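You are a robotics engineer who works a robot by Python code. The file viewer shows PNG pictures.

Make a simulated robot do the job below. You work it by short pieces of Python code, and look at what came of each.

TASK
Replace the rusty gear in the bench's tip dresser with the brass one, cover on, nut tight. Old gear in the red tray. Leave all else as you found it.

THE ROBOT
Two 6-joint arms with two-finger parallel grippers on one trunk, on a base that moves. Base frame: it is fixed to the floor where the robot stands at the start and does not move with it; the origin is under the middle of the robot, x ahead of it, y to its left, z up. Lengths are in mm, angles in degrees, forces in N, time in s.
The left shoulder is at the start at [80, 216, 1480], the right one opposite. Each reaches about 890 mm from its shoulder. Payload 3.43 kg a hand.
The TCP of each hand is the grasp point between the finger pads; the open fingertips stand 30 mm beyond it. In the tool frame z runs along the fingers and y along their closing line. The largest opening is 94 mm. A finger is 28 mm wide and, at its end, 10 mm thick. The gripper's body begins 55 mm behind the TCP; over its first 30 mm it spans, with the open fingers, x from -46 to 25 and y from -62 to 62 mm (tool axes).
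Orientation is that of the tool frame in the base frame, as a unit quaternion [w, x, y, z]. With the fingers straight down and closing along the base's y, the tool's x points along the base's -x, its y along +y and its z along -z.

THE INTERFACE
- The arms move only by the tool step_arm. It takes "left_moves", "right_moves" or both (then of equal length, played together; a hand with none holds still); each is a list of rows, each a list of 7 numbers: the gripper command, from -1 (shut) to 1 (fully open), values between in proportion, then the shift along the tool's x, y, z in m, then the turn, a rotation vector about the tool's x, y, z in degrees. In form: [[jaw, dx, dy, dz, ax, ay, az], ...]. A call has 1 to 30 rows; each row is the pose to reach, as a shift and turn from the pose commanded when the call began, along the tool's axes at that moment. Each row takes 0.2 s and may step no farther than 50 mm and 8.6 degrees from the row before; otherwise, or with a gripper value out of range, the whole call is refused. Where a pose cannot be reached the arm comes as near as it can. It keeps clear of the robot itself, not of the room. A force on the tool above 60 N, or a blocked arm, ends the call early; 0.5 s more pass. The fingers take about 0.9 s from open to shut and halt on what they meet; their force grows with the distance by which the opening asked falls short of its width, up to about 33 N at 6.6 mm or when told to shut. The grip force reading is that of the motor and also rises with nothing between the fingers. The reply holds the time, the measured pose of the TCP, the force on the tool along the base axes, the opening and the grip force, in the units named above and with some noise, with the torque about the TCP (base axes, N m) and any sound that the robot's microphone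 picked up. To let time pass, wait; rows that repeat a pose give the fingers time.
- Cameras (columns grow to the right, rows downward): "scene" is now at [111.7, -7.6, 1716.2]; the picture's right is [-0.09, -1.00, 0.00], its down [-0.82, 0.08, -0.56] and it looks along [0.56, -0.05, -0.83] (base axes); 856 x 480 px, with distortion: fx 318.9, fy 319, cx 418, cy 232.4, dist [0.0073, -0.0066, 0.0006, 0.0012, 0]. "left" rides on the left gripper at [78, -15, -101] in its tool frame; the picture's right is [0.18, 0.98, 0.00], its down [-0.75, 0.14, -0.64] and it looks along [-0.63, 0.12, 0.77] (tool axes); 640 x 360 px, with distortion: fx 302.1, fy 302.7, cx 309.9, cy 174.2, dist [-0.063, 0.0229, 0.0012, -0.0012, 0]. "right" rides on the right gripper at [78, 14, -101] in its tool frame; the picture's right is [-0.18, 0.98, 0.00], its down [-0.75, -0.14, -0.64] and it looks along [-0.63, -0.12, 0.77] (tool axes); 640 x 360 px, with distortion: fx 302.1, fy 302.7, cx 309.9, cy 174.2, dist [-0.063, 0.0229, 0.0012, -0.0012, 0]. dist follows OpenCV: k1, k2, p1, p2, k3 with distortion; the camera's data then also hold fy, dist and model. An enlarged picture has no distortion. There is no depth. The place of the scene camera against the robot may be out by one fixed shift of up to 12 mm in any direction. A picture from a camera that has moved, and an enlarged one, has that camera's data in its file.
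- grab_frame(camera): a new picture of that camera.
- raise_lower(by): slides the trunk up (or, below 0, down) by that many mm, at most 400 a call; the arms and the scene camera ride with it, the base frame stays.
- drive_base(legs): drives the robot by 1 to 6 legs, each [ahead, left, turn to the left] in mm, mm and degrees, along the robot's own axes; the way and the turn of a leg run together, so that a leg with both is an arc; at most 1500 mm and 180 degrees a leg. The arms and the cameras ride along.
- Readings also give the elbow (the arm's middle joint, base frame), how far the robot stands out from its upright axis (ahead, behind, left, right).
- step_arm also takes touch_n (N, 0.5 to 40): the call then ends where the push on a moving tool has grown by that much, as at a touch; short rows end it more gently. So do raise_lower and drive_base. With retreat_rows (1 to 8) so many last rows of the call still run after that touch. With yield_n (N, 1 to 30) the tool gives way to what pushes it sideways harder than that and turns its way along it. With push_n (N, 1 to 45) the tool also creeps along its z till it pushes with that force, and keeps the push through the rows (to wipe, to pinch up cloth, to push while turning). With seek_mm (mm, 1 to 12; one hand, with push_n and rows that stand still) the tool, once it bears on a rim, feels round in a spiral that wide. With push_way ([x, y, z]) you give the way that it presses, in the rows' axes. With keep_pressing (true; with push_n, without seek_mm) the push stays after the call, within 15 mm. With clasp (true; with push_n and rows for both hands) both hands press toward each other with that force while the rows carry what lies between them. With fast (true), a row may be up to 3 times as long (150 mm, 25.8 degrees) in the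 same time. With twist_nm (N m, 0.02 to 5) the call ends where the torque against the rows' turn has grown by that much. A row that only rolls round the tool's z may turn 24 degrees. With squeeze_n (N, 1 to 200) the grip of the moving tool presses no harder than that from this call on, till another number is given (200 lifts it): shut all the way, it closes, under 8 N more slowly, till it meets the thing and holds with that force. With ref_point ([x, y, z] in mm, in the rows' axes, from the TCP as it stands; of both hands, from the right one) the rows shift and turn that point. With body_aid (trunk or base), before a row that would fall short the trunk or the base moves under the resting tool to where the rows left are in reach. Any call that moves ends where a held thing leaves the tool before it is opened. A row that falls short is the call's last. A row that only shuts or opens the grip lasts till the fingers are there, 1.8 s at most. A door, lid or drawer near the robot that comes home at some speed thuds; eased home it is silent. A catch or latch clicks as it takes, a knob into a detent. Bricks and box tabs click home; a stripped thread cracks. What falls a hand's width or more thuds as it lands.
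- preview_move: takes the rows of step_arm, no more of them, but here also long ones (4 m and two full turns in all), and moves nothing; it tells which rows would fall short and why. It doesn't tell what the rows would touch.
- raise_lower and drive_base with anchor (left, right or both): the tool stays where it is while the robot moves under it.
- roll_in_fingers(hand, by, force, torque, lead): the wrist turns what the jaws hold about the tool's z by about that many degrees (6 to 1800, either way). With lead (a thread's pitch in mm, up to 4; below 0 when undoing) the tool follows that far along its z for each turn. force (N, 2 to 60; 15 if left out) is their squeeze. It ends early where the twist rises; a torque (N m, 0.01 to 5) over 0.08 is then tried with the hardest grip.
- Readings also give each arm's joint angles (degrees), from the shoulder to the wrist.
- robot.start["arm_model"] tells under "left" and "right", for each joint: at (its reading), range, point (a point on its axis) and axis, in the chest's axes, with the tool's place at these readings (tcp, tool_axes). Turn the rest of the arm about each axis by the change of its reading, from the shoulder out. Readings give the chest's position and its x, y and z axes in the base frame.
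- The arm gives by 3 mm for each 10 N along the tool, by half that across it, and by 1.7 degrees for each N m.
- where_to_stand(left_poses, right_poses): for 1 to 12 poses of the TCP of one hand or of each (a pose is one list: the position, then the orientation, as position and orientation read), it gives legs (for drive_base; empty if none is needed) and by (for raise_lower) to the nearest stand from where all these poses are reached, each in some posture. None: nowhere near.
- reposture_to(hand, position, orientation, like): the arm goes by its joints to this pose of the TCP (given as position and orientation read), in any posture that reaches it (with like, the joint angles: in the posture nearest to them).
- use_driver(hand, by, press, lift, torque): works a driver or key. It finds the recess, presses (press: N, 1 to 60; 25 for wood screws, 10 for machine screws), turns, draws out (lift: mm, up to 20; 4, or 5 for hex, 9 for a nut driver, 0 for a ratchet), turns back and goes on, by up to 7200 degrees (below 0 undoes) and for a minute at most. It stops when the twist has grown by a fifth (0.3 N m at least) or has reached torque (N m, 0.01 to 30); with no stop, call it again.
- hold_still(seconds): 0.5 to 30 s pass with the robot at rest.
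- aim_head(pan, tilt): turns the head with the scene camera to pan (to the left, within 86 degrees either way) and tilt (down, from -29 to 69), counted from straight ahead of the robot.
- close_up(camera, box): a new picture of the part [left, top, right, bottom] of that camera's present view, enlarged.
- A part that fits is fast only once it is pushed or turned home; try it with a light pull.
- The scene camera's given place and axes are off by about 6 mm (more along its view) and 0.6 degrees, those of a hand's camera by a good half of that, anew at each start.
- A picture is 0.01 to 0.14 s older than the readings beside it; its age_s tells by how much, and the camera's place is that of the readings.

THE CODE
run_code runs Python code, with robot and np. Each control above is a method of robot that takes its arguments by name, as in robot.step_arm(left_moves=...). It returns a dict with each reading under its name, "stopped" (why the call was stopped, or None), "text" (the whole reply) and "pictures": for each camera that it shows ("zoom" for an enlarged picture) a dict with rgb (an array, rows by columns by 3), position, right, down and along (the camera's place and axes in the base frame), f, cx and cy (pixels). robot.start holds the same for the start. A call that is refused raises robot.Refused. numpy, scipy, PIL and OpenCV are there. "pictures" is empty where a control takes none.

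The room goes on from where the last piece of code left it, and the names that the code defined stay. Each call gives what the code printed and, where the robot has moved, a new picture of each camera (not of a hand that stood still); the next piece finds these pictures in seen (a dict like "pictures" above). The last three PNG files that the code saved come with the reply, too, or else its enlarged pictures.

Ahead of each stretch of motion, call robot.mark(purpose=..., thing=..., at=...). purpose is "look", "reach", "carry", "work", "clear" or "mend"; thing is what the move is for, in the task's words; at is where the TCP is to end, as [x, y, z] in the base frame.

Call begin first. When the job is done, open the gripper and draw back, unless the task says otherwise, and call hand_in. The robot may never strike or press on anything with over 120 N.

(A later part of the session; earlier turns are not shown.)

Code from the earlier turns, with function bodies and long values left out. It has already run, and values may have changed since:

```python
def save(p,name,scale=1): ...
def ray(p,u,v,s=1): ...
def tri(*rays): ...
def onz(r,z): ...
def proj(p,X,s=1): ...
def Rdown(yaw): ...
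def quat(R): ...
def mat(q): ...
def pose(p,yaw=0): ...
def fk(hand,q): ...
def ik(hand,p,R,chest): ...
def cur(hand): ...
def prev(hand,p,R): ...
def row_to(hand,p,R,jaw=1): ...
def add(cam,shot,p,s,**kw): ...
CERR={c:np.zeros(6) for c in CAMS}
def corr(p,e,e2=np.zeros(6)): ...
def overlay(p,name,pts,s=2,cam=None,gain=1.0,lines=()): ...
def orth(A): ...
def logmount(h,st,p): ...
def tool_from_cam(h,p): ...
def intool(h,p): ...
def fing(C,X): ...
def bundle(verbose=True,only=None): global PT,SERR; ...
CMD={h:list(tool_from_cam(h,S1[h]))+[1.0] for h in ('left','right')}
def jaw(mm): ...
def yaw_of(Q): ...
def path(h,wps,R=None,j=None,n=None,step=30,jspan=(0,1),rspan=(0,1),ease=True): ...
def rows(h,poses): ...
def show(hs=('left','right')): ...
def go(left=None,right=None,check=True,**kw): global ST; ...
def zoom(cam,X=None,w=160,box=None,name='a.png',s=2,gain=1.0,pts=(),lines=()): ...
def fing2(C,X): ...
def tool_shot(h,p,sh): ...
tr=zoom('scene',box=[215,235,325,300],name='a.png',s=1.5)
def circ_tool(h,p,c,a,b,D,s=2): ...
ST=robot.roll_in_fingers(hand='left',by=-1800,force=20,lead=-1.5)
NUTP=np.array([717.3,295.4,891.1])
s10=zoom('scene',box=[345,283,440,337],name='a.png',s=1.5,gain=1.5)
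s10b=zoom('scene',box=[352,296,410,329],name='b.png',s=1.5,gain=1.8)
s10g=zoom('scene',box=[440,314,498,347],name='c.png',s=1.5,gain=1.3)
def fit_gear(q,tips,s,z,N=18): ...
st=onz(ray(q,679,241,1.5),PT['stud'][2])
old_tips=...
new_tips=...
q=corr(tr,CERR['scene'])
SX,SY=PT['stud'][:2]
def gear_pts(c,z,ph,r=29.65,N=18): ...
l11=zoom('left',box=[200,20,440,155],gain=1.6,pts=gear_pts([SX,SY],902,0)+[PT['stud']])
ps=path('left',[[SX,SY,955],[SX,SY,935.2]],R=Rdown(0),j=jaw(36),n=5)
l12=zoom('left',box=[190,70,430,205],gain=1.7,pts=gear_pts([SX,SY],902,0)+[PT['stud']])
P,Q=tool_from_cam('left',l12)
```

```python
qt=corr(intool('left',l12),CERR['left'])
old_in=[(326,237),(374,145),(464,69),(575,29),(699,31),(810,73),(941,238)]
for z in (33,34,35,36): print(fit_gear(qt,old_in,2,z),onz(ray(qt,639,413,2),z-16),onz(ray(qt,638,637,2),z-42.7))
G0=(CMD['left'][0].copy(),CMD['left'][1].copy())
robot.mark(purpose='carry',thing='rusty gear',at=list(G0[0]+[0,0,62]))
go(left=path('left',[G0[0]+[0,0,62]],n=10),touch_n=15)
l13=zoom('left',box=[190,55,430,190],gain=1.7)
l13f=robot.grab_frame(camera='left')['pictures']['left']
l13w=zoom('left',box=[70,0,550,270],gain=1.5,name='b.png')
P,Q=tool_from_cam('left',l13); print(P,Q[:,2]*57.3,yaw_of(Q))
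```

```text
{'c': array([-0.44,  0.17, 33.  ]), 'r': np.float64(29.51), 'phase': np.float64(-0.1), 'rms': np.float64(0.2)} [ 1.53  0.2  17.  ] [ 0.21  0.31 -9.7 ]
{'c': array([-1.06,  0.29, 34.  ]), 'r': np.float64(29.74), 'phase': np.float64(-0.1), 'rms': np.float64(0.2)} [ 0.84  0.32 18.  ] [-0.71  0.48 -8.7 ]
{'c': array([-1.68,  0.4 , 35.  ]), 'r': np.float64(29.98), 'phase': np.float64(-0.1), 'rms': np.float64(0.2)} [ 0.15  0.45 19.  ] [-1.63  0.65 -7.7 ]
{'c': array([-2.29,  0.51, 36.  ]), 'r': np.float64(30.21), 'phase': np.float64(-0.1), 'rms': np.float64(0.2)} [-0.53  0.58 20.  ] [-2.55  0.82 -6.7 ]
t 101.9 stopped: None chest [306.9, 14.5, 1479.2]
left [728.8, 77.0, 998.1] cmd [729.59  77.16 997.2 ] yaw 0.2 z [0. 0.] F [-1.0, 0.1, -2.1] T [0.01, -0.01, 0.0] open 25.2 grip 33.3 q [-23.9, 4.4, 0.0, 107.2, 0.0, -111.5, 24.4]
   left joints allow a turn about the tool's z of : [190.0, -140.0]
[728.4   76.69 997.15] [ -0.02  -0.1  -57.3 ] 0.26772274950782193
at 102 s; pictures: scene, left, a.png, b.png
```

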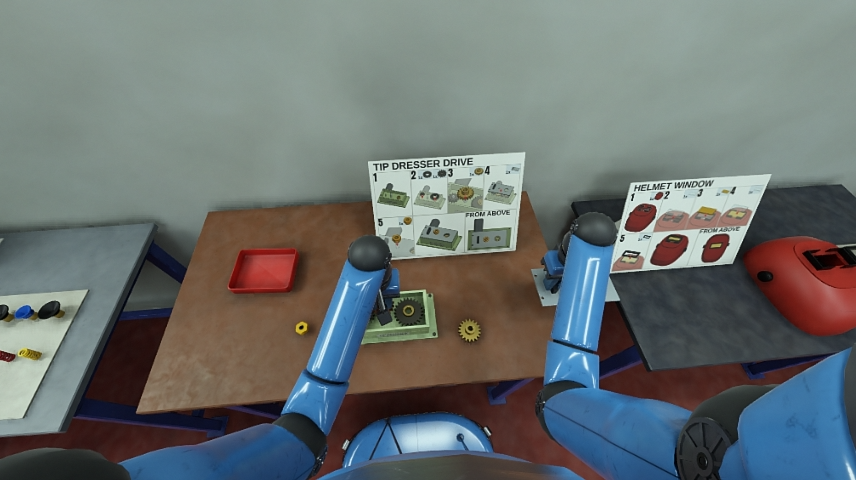

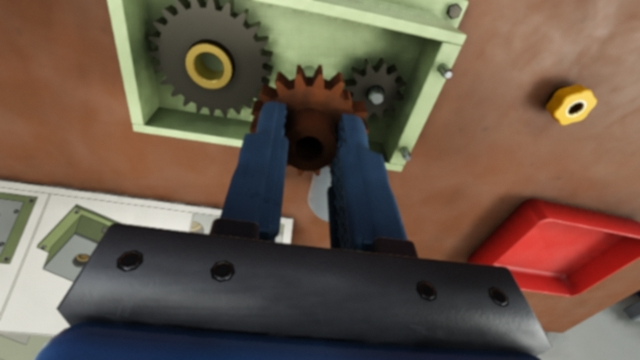

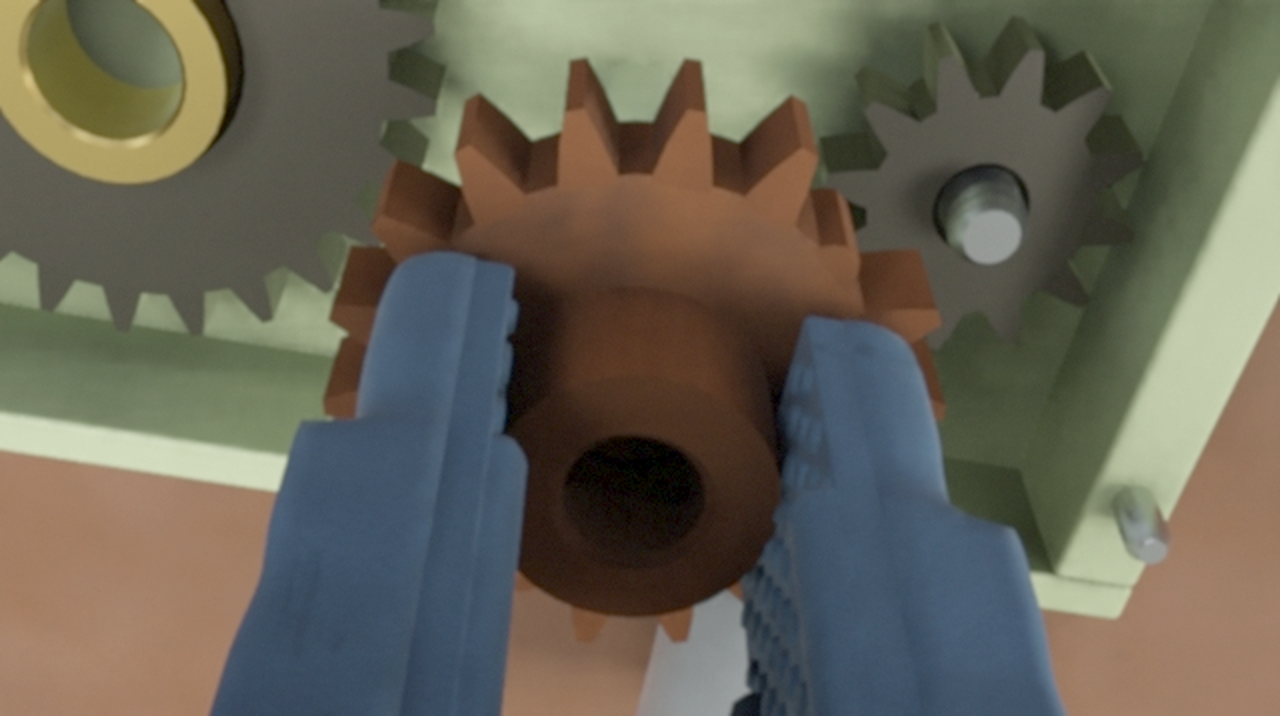

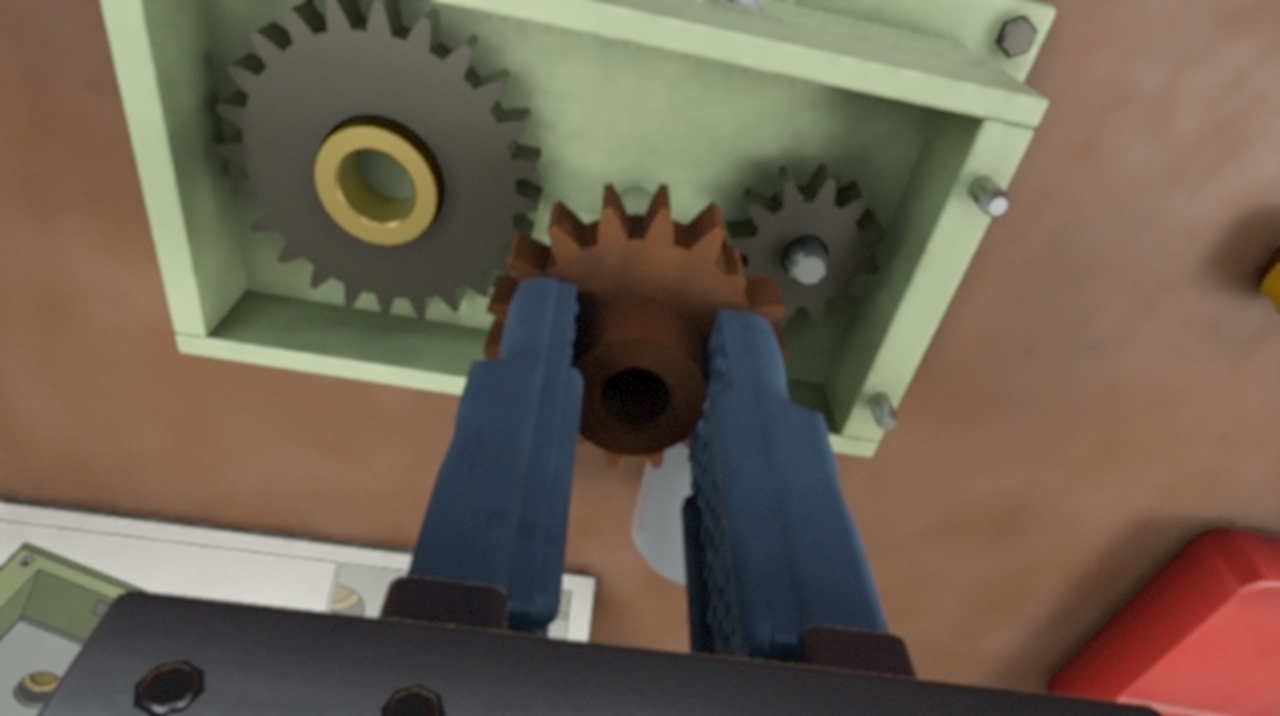

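```python
TR=np.array([896,416.])
robot.mark(purpose='carry',thing='rusty gear',at=[*TR,905])
go(left=path('left',[G0[0]+[4,10,70],[810,250,1005],[888,402,975],[*TR,945],[*TR,917]],n=18))
if not ST['stopped']:
    go(left=path('left',[[*TR,898]],n=8,ease=False),touch_n=4)
s14=zoom('scene',box=[345,283,440,337],name='a.png',s=1.5,gain=1.5)
```

```text
t 106.1 stopped: None chest [306.9, 14.7, 1479.2]
left [892.9, 416.7, 916.2] cmd [896. 416. 917.] yaw 0.2 z [0. 0.] F [0.2, -0.6, -2.0] T [0.01, -0.05, -0.03] open 25.2 grip 33.0 q [20.5, 32.8, 0.0, 50.5, 0.1, -83.3, -20.0]
   left joints allow a turn about the tool's z of : [150.0, -190.0]
t 108.0 stopped: stopped in row 7 (left hand): the force on the tool changed by as much as was asked; the commanded pose now lies on the row's line, as far along as the tool got chest [307.8, 15.7, 1478.9]
left [892.7, 415.2, 908.9] cmd [892.7 415.2 908.9] yaw 0.2 z [0. 0.] F [0.0, 0.4, -0.7] T [0.06, -0.08, -0.01] open 25.3 grip 33.4 q [20.4, 33.2, 0.0, 48.2, 0.1, -81.4, -19.9]
   left joints allow a turn about the tool's z of : [150.0, -190.0]
   stopped in row 7 (left hand) : the force on the tool changed by as much as was asked; the commanded pose now lies on the row's line, as far along as the tool got
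at 108 s; pictures: scene, left, a.png
```

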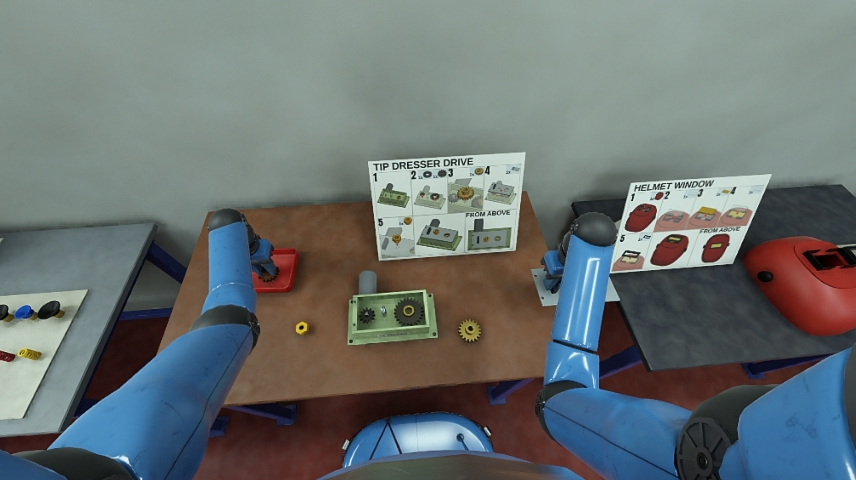

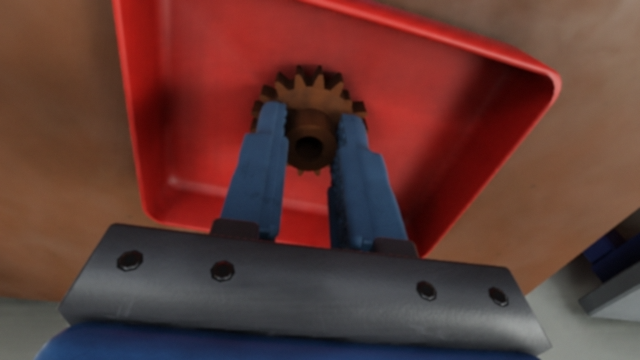

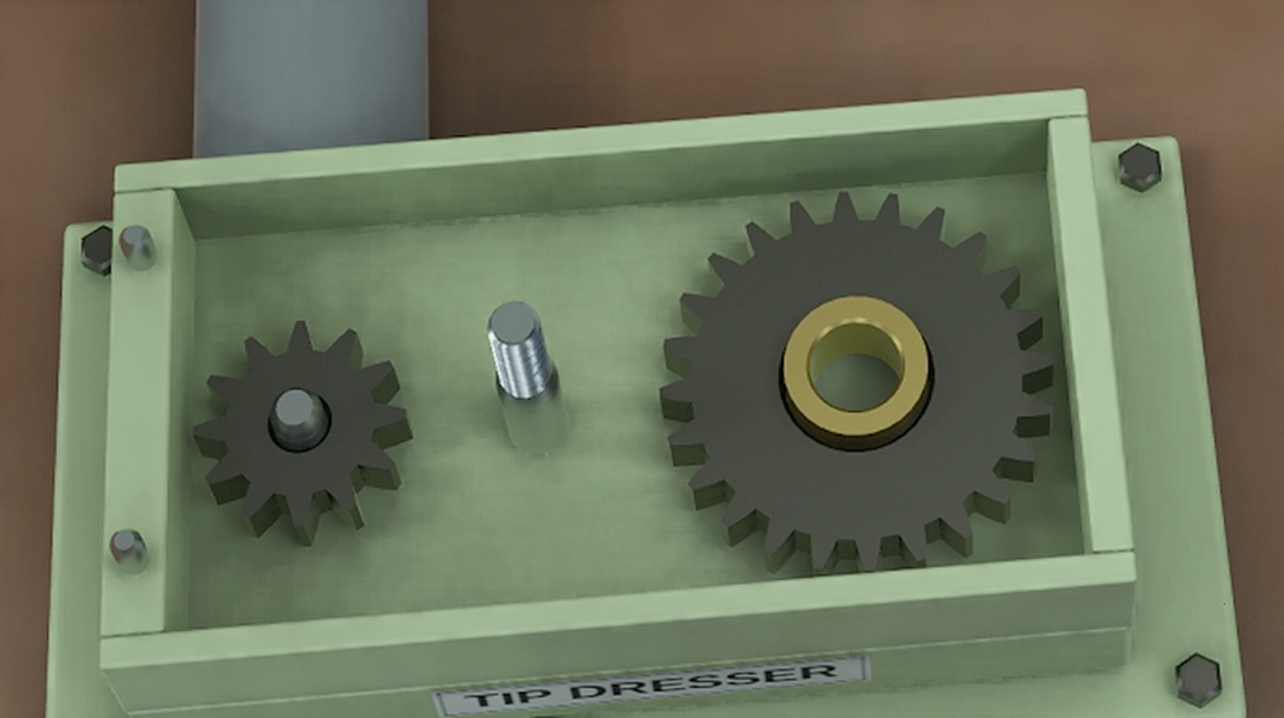

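```python
BG=np.array([677.9,-142.7])
p0,Q0,_=CMD['left']
robot.mark(purpose='clear',thing='rusty gear',at=list(p0))
go(left=[(p0,Q0,jaw(40))])
robot.mark(purpose='reach',thing='brass gear',at=[*BG,902])
go(left=path('left',[p0+[0,0,32],[872,375,985],[790,180,1005],[720,0,1003],[683,-128,975],[*BG,950],[*BG,930]],R=Rdown(-10),j=jaw(42),n=24))
l15=zoom('left',box=[190,30,430,165],gain=1.3,pts=gear_pts(BG,868,-9.9)+[[*BG,884]])
P,Q=tool_from_cam('left',l15); print(P,Q[:,2]*57.3,yaw_of(Q))
```

```text
t 109.0 stopped: None chest [306.9, 13.3, 1479.7]
left [892.9, 417.1, 907.3] cmd [892.7 415.2 908.9] yaw 0.2 z [0. 0.] F [0.3, -0.7, -0.7] T [-0.01, -0.03, -0.01] open 40.6 grip 0.1 q [20.4, 33.3, 0.0, 47.9, 0.0, -81.3, -20.0]
   left_mean force : [0.25, 0.31, -0.19]
   right_mean force : [-0.09, 0.04, -3.09]
   left joints allow a turn about the tool's z of : [150.0, -190.0]
t 114.4 stopped: None chest [306.8, 13.0, 1479.7]
left [680.4, -144.0, 929.4] cmd [ 677.9 -142.7  930. ] yaw -9.9 z [-0.13 -0.22] F [0.0, -0.1, -0.9] T [-0.01, -0.01, -0.02] open 42.8 grip 0.0 q [-51.6, 19.0, 0.0, 75.1, 0.3, -93.9, 42.0]
   left joints allow a turn about the tool's z of : [210.0, -130.0]
[ 681.   -142.96  930.08] [ -0.08  -0.31 -57.3 ] -9.767198692668627
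at 114 s; pictures: scene, left, a.png
```

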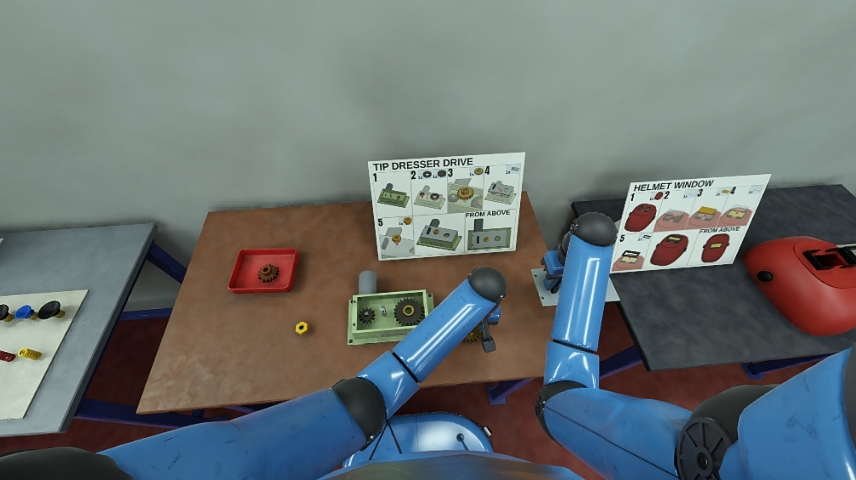

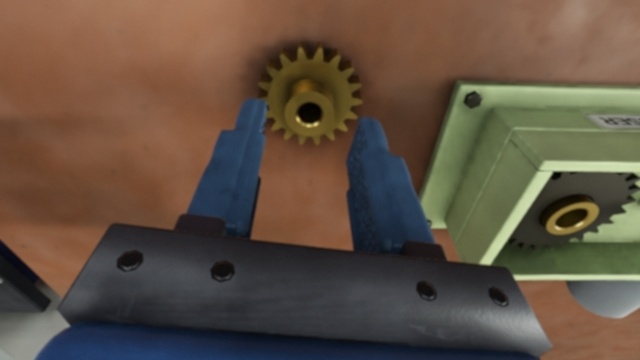

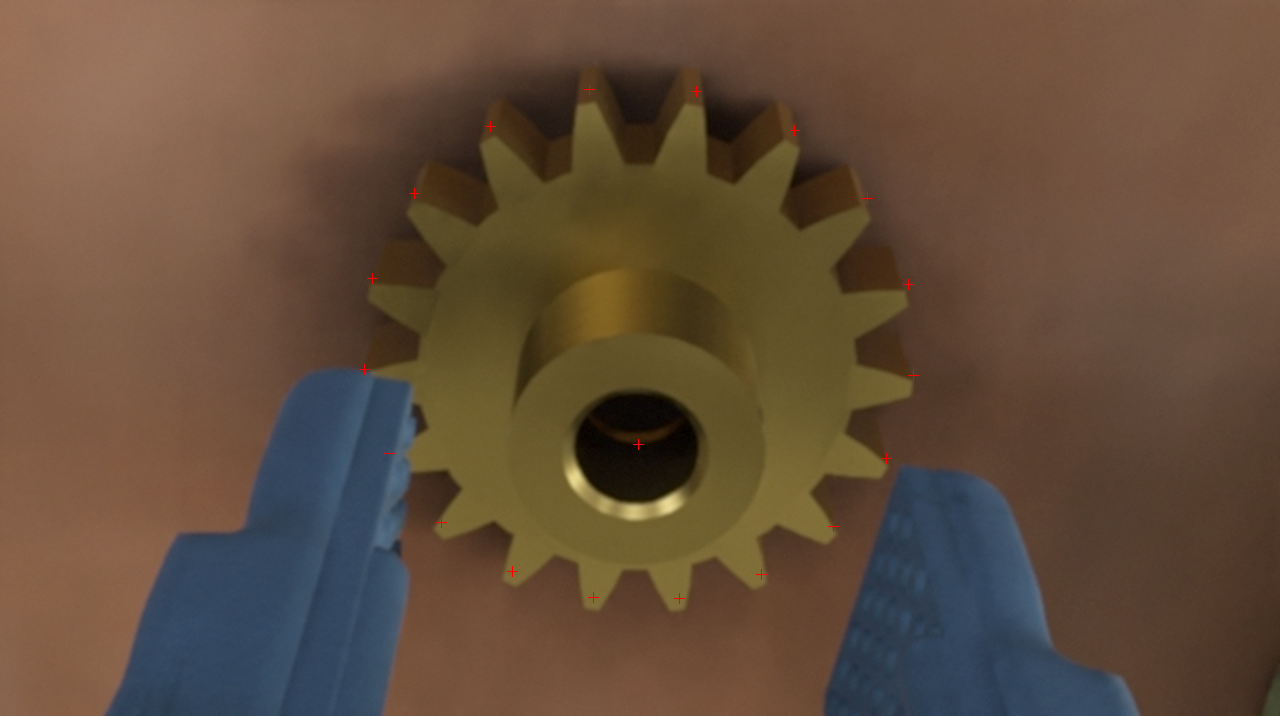

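```python
qt=corr(intool('left',l15),CERR['left'])
tips=[(587,104),(694,106),(792,145),(866,213),(906,299),(912,388),(886,471),(832,539),(760,587),(677,610),(592,609),(510,583),(438,534),(369,293),(411,207),(488,141)]
for z in (59,60,61,62): print(fit_gear(qt,tips,2,z),onz(ray(qt,636,455,2),z-16),onz(ray(qt,636,455,2),z-15))
qo=corr(intool('left',l13),CERR['left'])
old_in=[(332,317),(377,228),(466,150),(575,110),(699,112),(809,154),(940,319),(584,641),(676,641)]
for z in (33,34,35,36): print(fit_gear(qo,old_in,2,z))
```

```text
{'c': array([ 3.03, -0.16, 59.  ]), 'r': np.float64(29.28), 'phase': np.float64(0.22), 'rms': np.float64(0.1)} [ 3.52 -0.4  43.  ] [ 2.98 -0.3  44.  ]
{'c': array([ 2.54, -0.07, 60.  ]), 'r': np.float64(29.47), 'phase': np.float64(0.22), 'rms': np.float64(0.1)} [ 2.98 -0.3  44.  ] [ 2.43 -0.2  45.  ]
{'c': array([ 2.05,  0.03, 61.  ]), 'r': np.float64(29.66), 'phase': np.float64(0.22), 'rms': np.float64(0.1)} [ 2.43 -0.2  45.  ] [ 1.89 -0.1  46.  ]
{'c': array([ 1.56,  0.12, 62.  ]), 'r': np.float64(29.86), 'phase': np.float64(0.22), 'rms': np.float64(0.1)} [ 1.89 -0.1  46.  ] [ 1.35  0.   47.  ]
{'c': array([-0.25,  0.07, 33.  ]), 'r': np.float64(29.18), 'phase': np.float64(0.11), 'rms': np.float64(0.29)}
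{'c': array([-0.87,  0.19, 34.  ]), 'r': np.float64(29.41), 'phase': np.float64(0.11), 'rms': np.float64(0.29)}
{'c': array([-1.48,  0.3 , 35.  ]), 'r': np.float64(29.63), 'phase': np.float64(0.11), 'rms': np.float64(0.29)}
{'c': array([-2.1 ,  0.41, 36.  ]), 'r': np.float64(29.86), 'phase': np.float64(0.11), 'rms': np.float64(0.3)}
at 114 s; pictures: none, as the robot has not moved
```

```python
p0,Q0,_=CMD['left']
tgt=p0+Q0@[2.0,-0.2,26.7]
robot.mark(purpose='reach',thing='brass gear',at=[679,-143,903])
ps=path('left',[p0+Q0@[2.0,-0.2,12],tgt],j=jaw(36),n=4)
go(left=ps+[(ps[-1][0],ps[-1][1],-1.)])
l16=zoom('left',box=[190,55,430,190],gain=1.5)
P,Q=tool_from_cam('left',l16); print(P,Q[:,2]*57.3,yaw_of(Q))
```

```text
t 116.0 stopped: None chest [307.0, 13.2, 1479.7]
left [678.1, -142.3, 903.5] cmd [ 675.9  -142.55  903.3 ] yaw -9.9 z [-0.24 -0.09] F [-0.1, 1.1, 0.9] T [0.11, 0.01, 0.02] open 25.2 grip 33.1 q [-51.8, 19.3, 0.0, 69.8, 0.2, -89.1, 42.2]
   left joints allow a turn about the tool's z of : [210.0, -130.0]
[ 678.59 -142.35  902.47] [ -0.09  -0.18 -57.3 ] -9.790919029191071
at 116 s; pictures: scene, left, a.png
```

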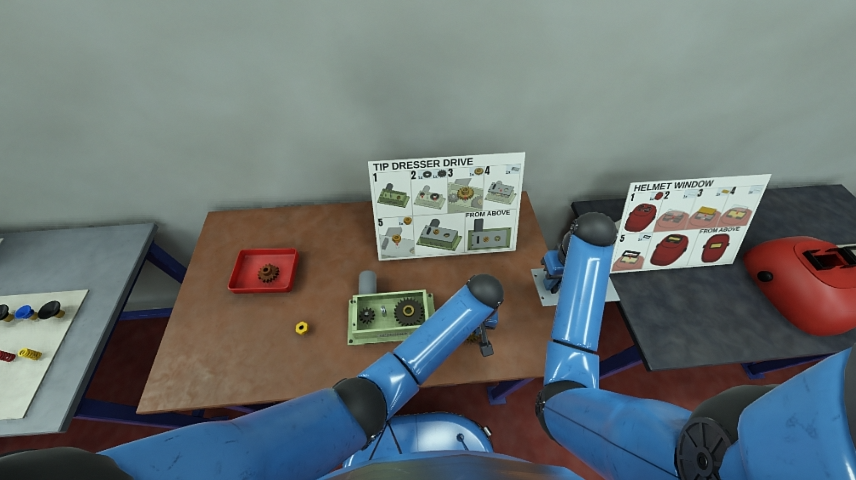

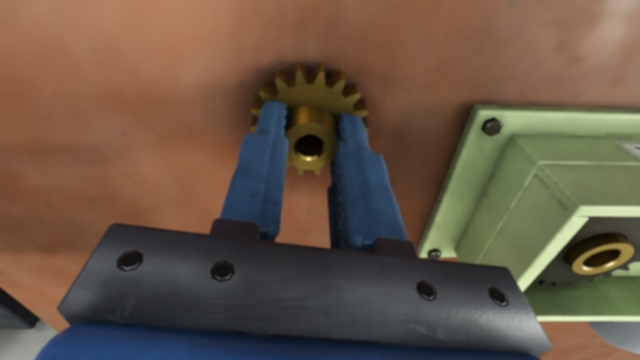

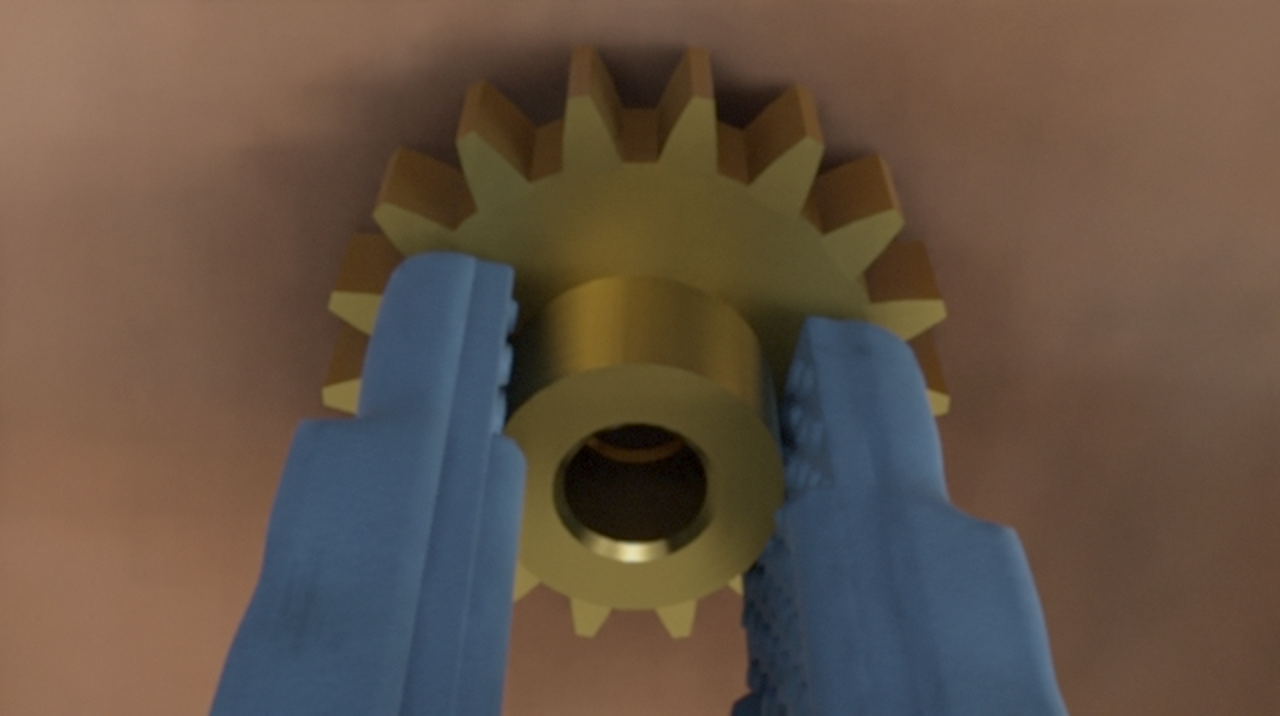

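```python
qn=corr(intool('left',l16),CERR['left'])
new_in=[(323,395),(329,300),(376,211),(467,134),(578,97),(703,99),(816,142),(900,218),(944,309),(948,404),(585,637),(679,638)]
for z in (33,34,35): print(fit_gear(qn,new_in,2,z))
CMD['left'][0]=np.array([678.4,-142.3,903.]); p0=CMD['left'][0].copy()
T=np.array([729.9,76.9,997.])
robot.mark(purpose='carry',thing='brass gear',at=[SX,SY,936])
go(left=path('left',[p0+[0,0,35],[688,-112,995],[712,-10,1008],[728,68,1006],T],R=Rdown(0),n=17))
l17=zoom('left',box=[190,55,430,190],gain=1.7)
l17f=robot.grab_frame(camera='left')['pictures']['left']
l17w=zoom('left',box=[70,0,550,270],gain=1.5,name='b.png')
P,Q=tool_from_cam('left',l17); print(P,Q[:,2]*57.3,yaw_of(Q))
```

```text
{'c': array([ 0.78,  0.07, 33.  ]), 'r': np.float64(29.46), 'phase': np.float64(0.49), 'rms': np.float64(0.17)}
{'c': array([ 0.17,  0.18, 34.  ]), 'r': np.float64(29.69), 'phase': np.float64(0.49), 'rms': np.float64(0.17)}
{'c': array([-0.44,  0.3 , 35.  ]), 'r': np.float64(29.92), 'phase': np.float64(0.49), 'rms': np.float64(0.17)}
t 119.8 stopped: None chest [307.1, 13.3, 1479.7]
left [727.8, 75.9, 996.8] cmd [729.9  76.9 997. ] yaw 0.1 z [0.11 0.  ] F [0.2, 0.4, -2.2] T [0.0, 0.01, -0.02] open 25.2 grip 32.9 q [-24.2, 4.3, 0.0, 107.2, -0.1, -111.4, 24.4]
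   left joints allow a turn about the tool's z of : [190.0, -140.0]
[727.65  74.68 996.97] [  0.03   0.08 -57.3 ] 0.02903405242774791
at 120 s; pictures: scene, left, a.png, b.png
```

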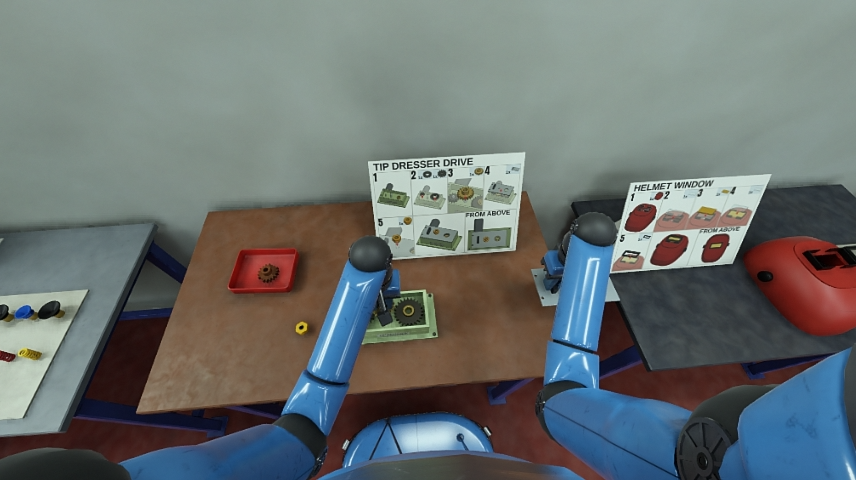

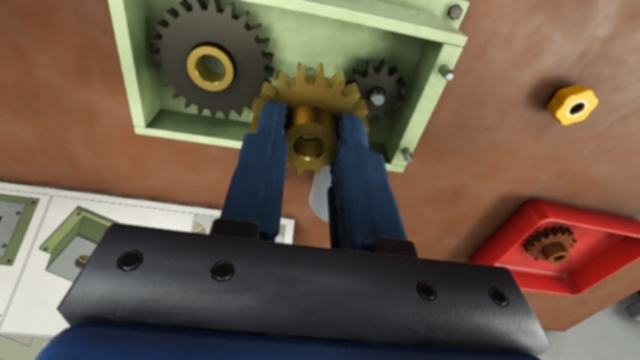

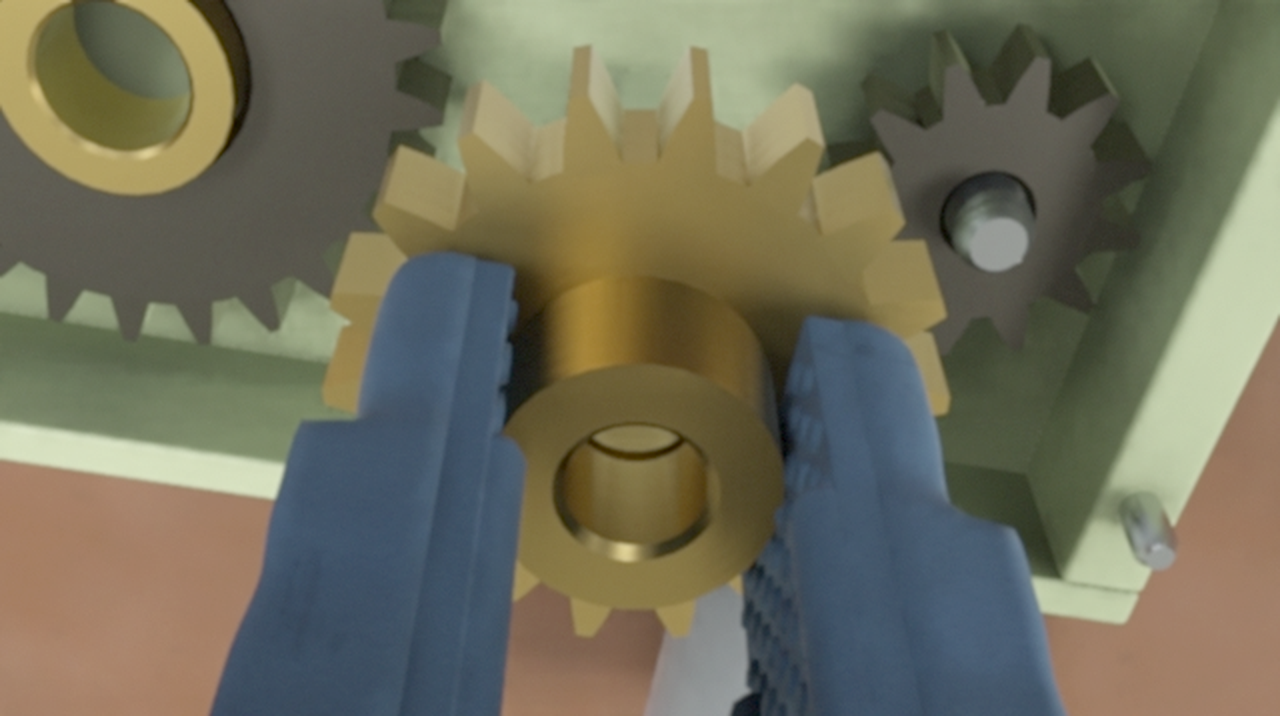

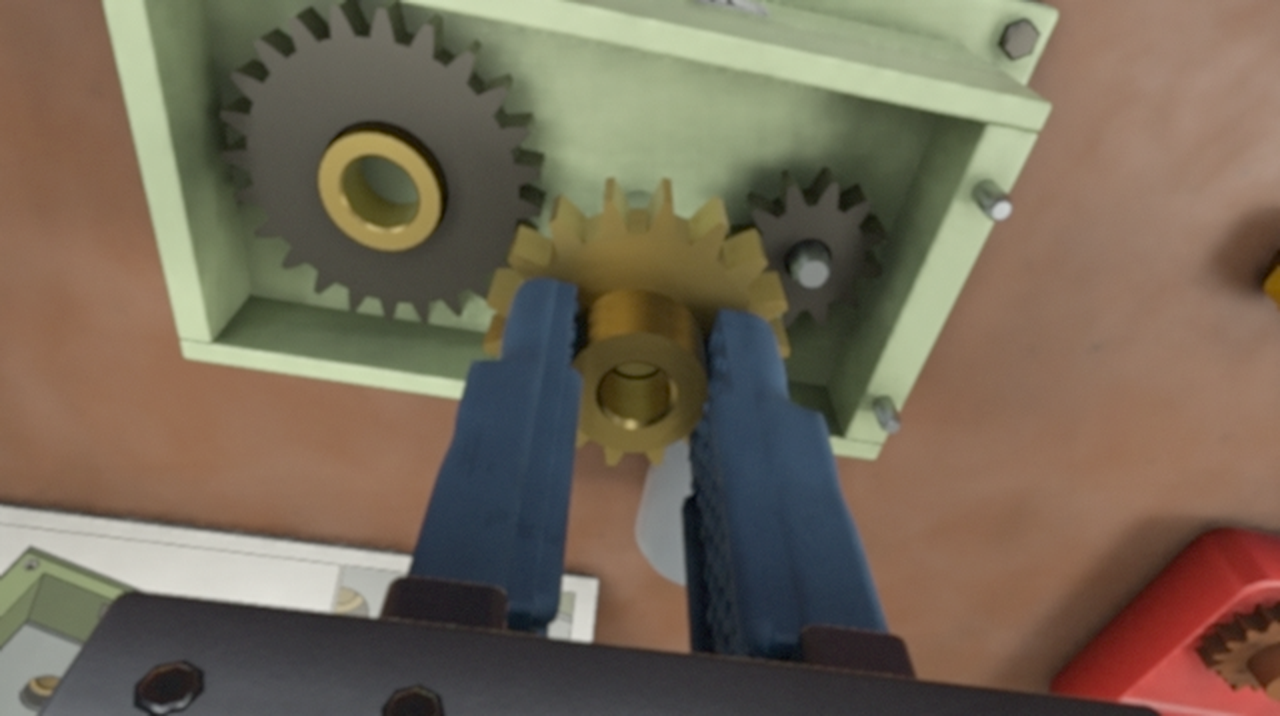

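```python
for uv0,uv1,z in (((990,238),(998,245),87),((102,55),(110,66),90),((1116,618),(1124,623),78)):
    print(onz(ray(qn,*uv1,2),z)-onz(ray(qo,*uv0,2),z))
CMD['left'][0]=np.array([727.7,75.6,996.9])
T=np.array([729.9,76.85])
R1=Rdown(0.45)
ps=[(np.array([*T,z]),R1,-1.) for z in [995.5,993.5,991,988,984,979,974,969,964,960,956,952,949,946,943,940,937.5,935,932.5]]
robot.mark(purpose='carry',thing='brass gear',at=[*T,936])
go(left=ps,touch_n=6)
l18=zoom('left',box=[190,70,430,205],gain=1.7)
l18w=zoom('left',box=[70,0,550,270],gain=1.5,name='b.png')
P,Q=tool_from_cam('left',l18); print(P,Q[:,2]*57.3,yaw_of(Q))
```

```text
[-0.72  1.29  0.  ]
[-1.15  0.88  0.  ]
[-0.67  1.47  0.  ]
t 123.5 stopped: stopped in row 16 (left hand): the force on the tool changed by as much as was asked; the commanded pose now lies on the row's line, as far along as the tool got chest [306.4, 12.8, 1479.7]
left [730.5, 76.5, 944.7] cmd [730.5  76.5 944.7] yaw 0.6 z [-0.11 -0.46] F [-3.0, -1.8, -2.7] T [-0.08, 0.03, 0.03] open 25.2 grip 32.6 q [-23.4, 3.1, 0.0, 98.9, 0.5, -101.9, 24.3]
   left joints allow a turn about the tool's z of : [190.0, -140.0]
   stopped in row 16 (left hand) : the force on the tool changed by as much as was asked; the commanded pose now lies on the row's line, as far along as the tool got
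[731.    77.35 944.19] [ -0.15  -0.43 -57.3 ] 0.5230606542085844
at 124 s; pictures: scene, left, a.png, b.png
```

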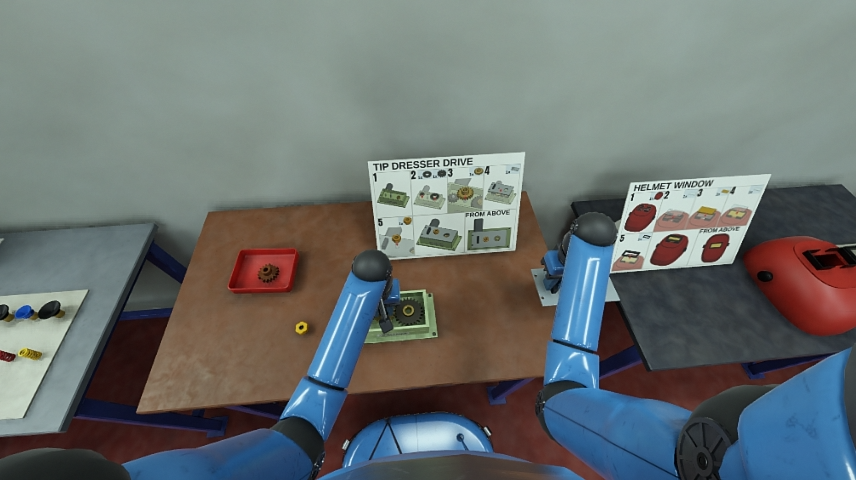

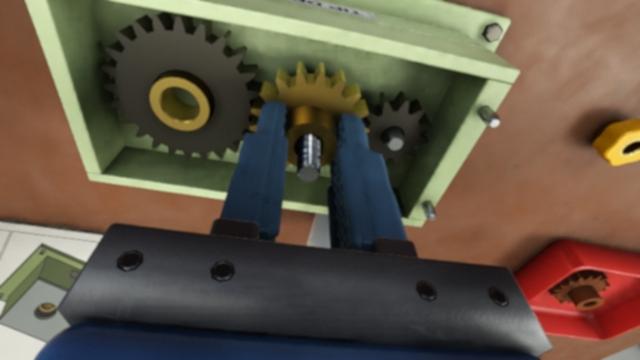

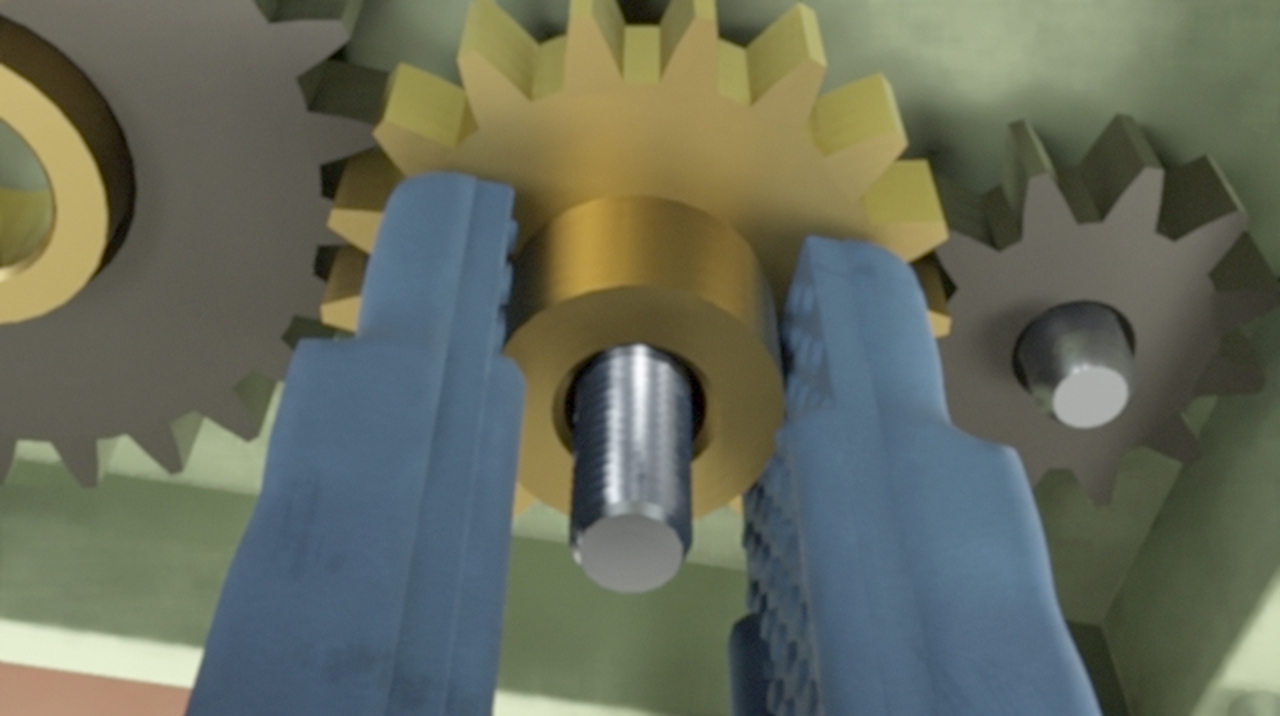

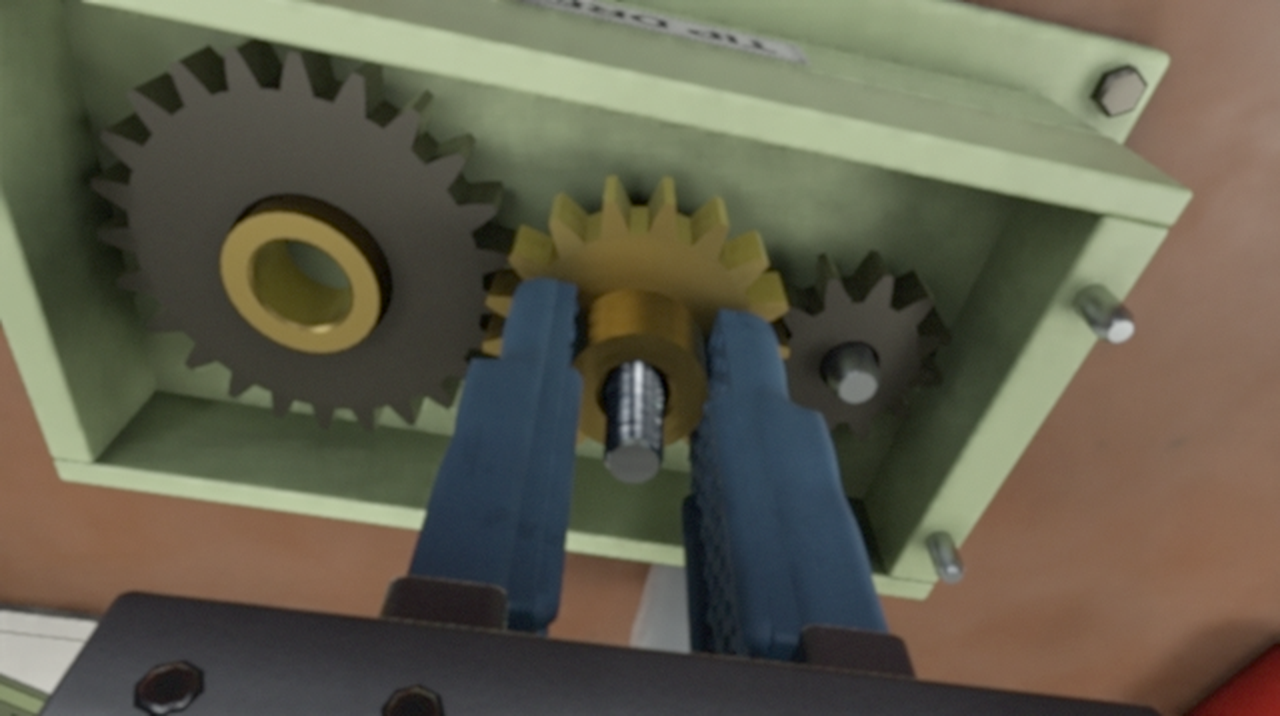

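```python
CMD['left'][1]=R1
p0=CMD['left'][0].copy()
ps=[(p0+[-0.7,-0.5,-dz],R1,-1.) for dz in (1,3,5,7,8.5,10,11.5,13)]
robot.mark(purpose='work',thing='brass gear',at=[SX,SY,936])
go(left=ps,touch_n=9)
l19=zoom('left',box=[190,70,430,205],gain=1.7)
l19w=zoom('left',box=[70,0,550,270],gain=1.5,name='b.png')
P,Q=tool_from_cam('left',l19); print(P,Q[:,2]*57.3,yaw_of(Q))
```

```text
t 125.7 stopped: stopped in row 8 (left hand): the force on the tool changed by as much as was asked; the commanded pose now lies on the row's line, as far along as the tool got chest [306.5, 13.6, 1480.4]
left [729.5, 76.7, 936.7] cmd [729.5  76.7 936.7] yaw 0.6 z [-0.11 -0.34] F [-1.4, -2.0, -0.9] T [-0.04, 0.02, -0.03] open 24.9 grip 32.3 q [-23.5, 2.8, 0.0, 97.9, 0.4, -100.5, 24.4]
   left joints allow a turn about the tool's z of : [190.0, -140.0]
   stopped in row 8 (left hand) : the force on the tool changed by as much as was asked; the commanded pose now lies on the row's line, as far along as the tool got
[729.66  77.26 936.75] [ -0.05  -0.3  -57.3 ] 0.576614725518918
at 126 s; pictures: scene, left, a.png, b.png
```

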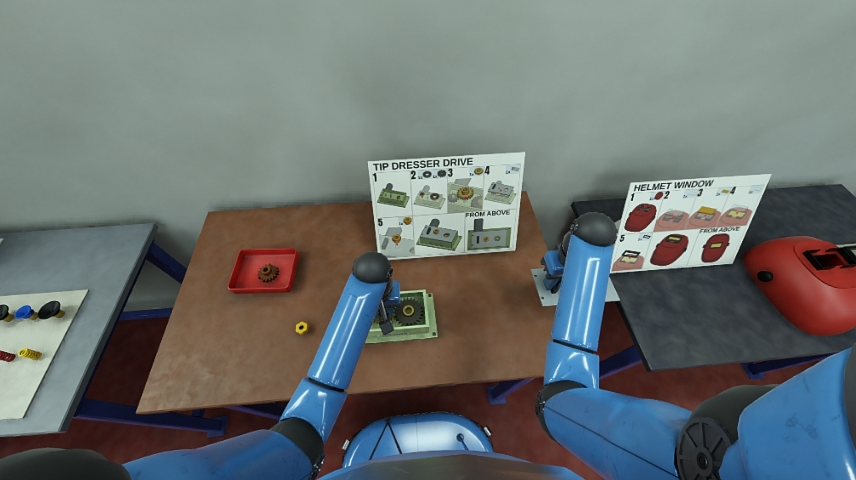

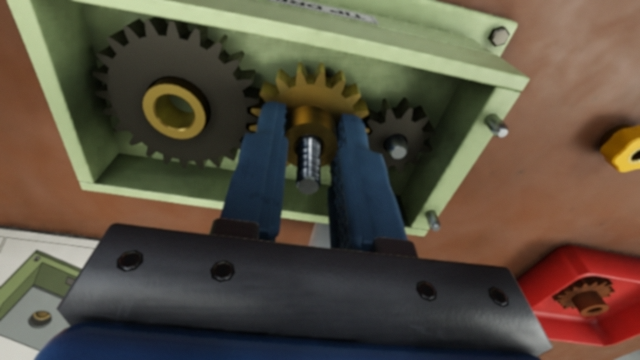

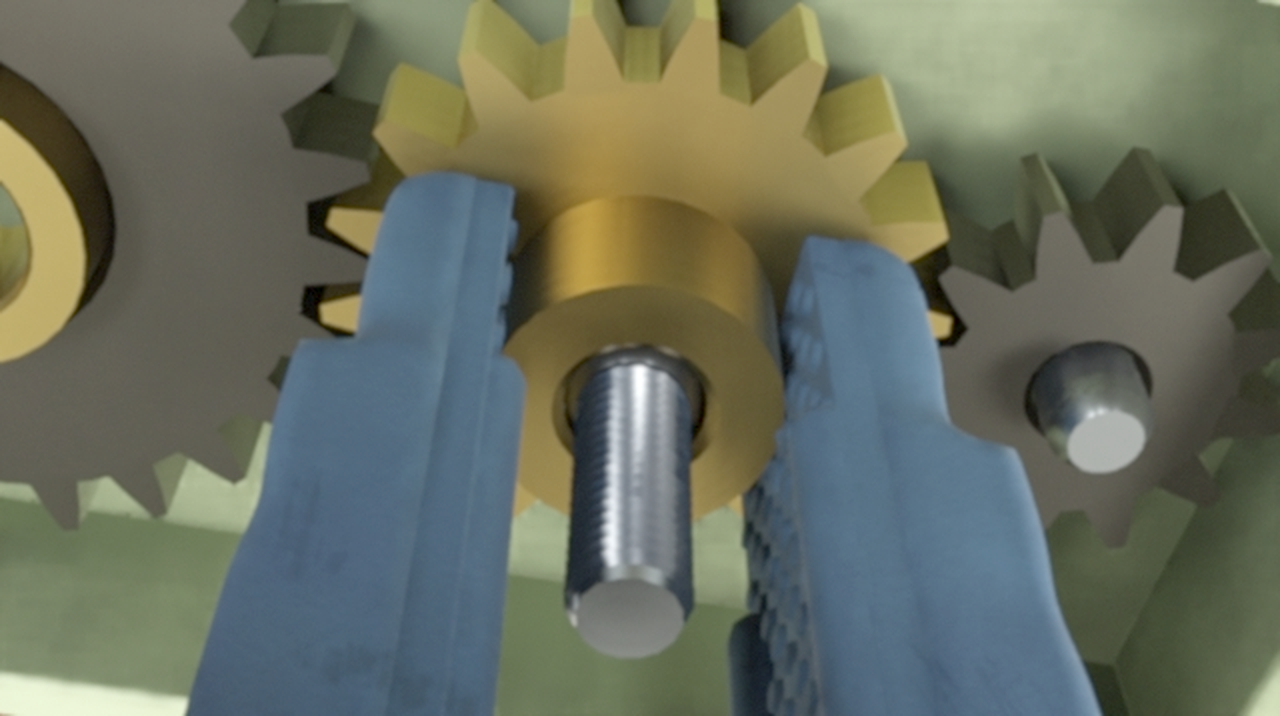

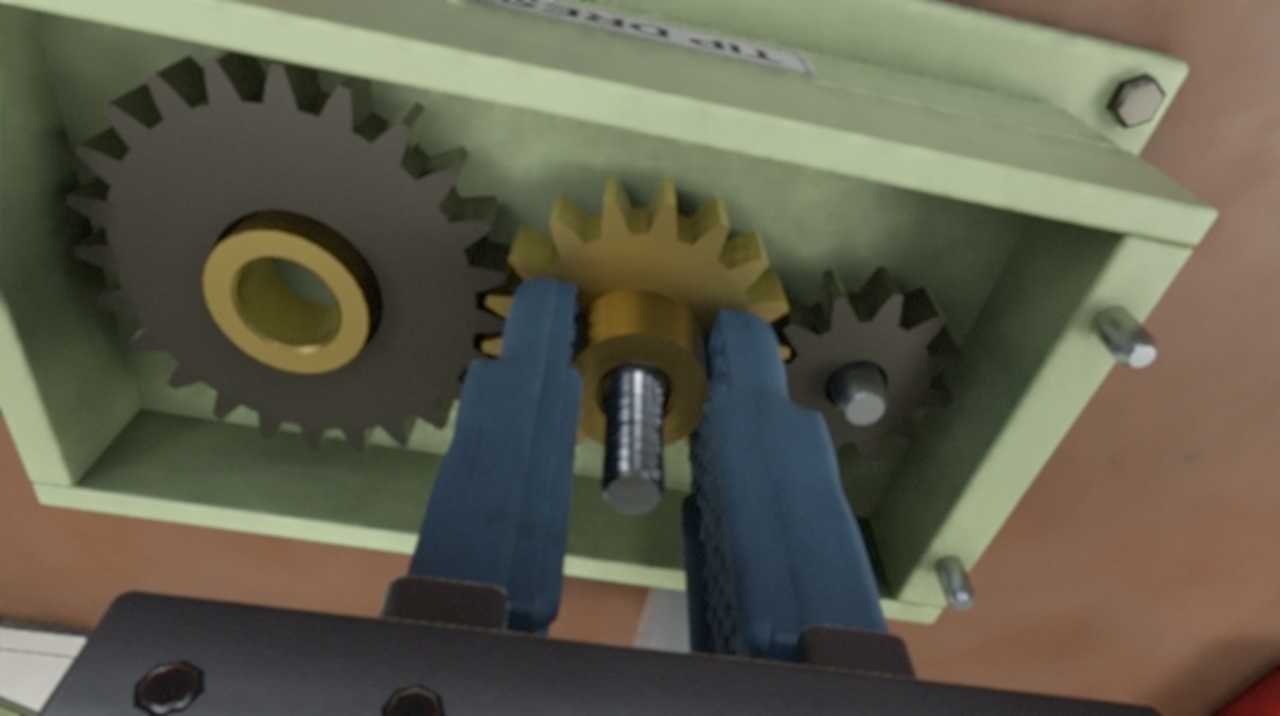

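```python
p0,Q0,_=CMD['left']
robot.mark(purpose='clear',thing='brass gear',at=list(p0))
go(left=[(p0,Q0,jaw(40))])
robot.mark(purpose='reach',thing='nut',at=list(NUTP))
go(left=path('left',[p0+[0,0,28],p0+[0,5,56],[724,170,998],[718,280,965],[NUTP[0],NUTP[1],940],[NUTP[0],NUTP[1],920]],R=Rdown(0),j=jaw(44),n=15))
s20=zoom('scene',box=[345,283,440,337],name='a.png',s=1.5,gain=1.5)
s20b=zoom('scene',box=[352,296,410,329],name='b.png',s=1.5,gain=1.8)
l20=zoom('left',box=[225,70,395,166],name='c.png',gain=1.2)
print(tool_from_cam('left',l20)[0])
```

```text
t 126.5 stopped: None chest [307.9, 15.3, 1480.7]
left [731.2, 78.8, 935.7] cmd [729.5  76.7 936.7] yaw 0.6 z [-0.11 -0.34] F [0.5, 0.7, 0.5] T [0.01, -0.02, 0.01] open 39.9 grip 0.0 q [-23.4, 2.9, 0.0, 97.8, 0.4, -100.4, 24.3]
   left_mean force : [-0.62, -1.15, -0.5]
   right_mean force : [0.06, 0.26, -3.01]
   left joints allow a turn about the tool's z of : [190.0, -140.0]
t 129.9 stopped: None chest [307.8, 15.0, 1480.7]
left [717.3, 296.5, 920.6] cmd [717.3 295.4 920. ] yaw -0.1 z [-0.11 -0.23] F [-0.2, -0.3, -0.8] T [0.01, -0.02, 0.0] open 42.9 grip 0.1 q [11.7, -3.1, 0.0, 101.4, 0.2, -98.4, -11.5]
   left joints allow a turn about the tool's z of : [160.0, -180.0]
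[718.6  295.21 919.29]
at 130 s; pictures: scene, left, a.png, b.png, c.png
```

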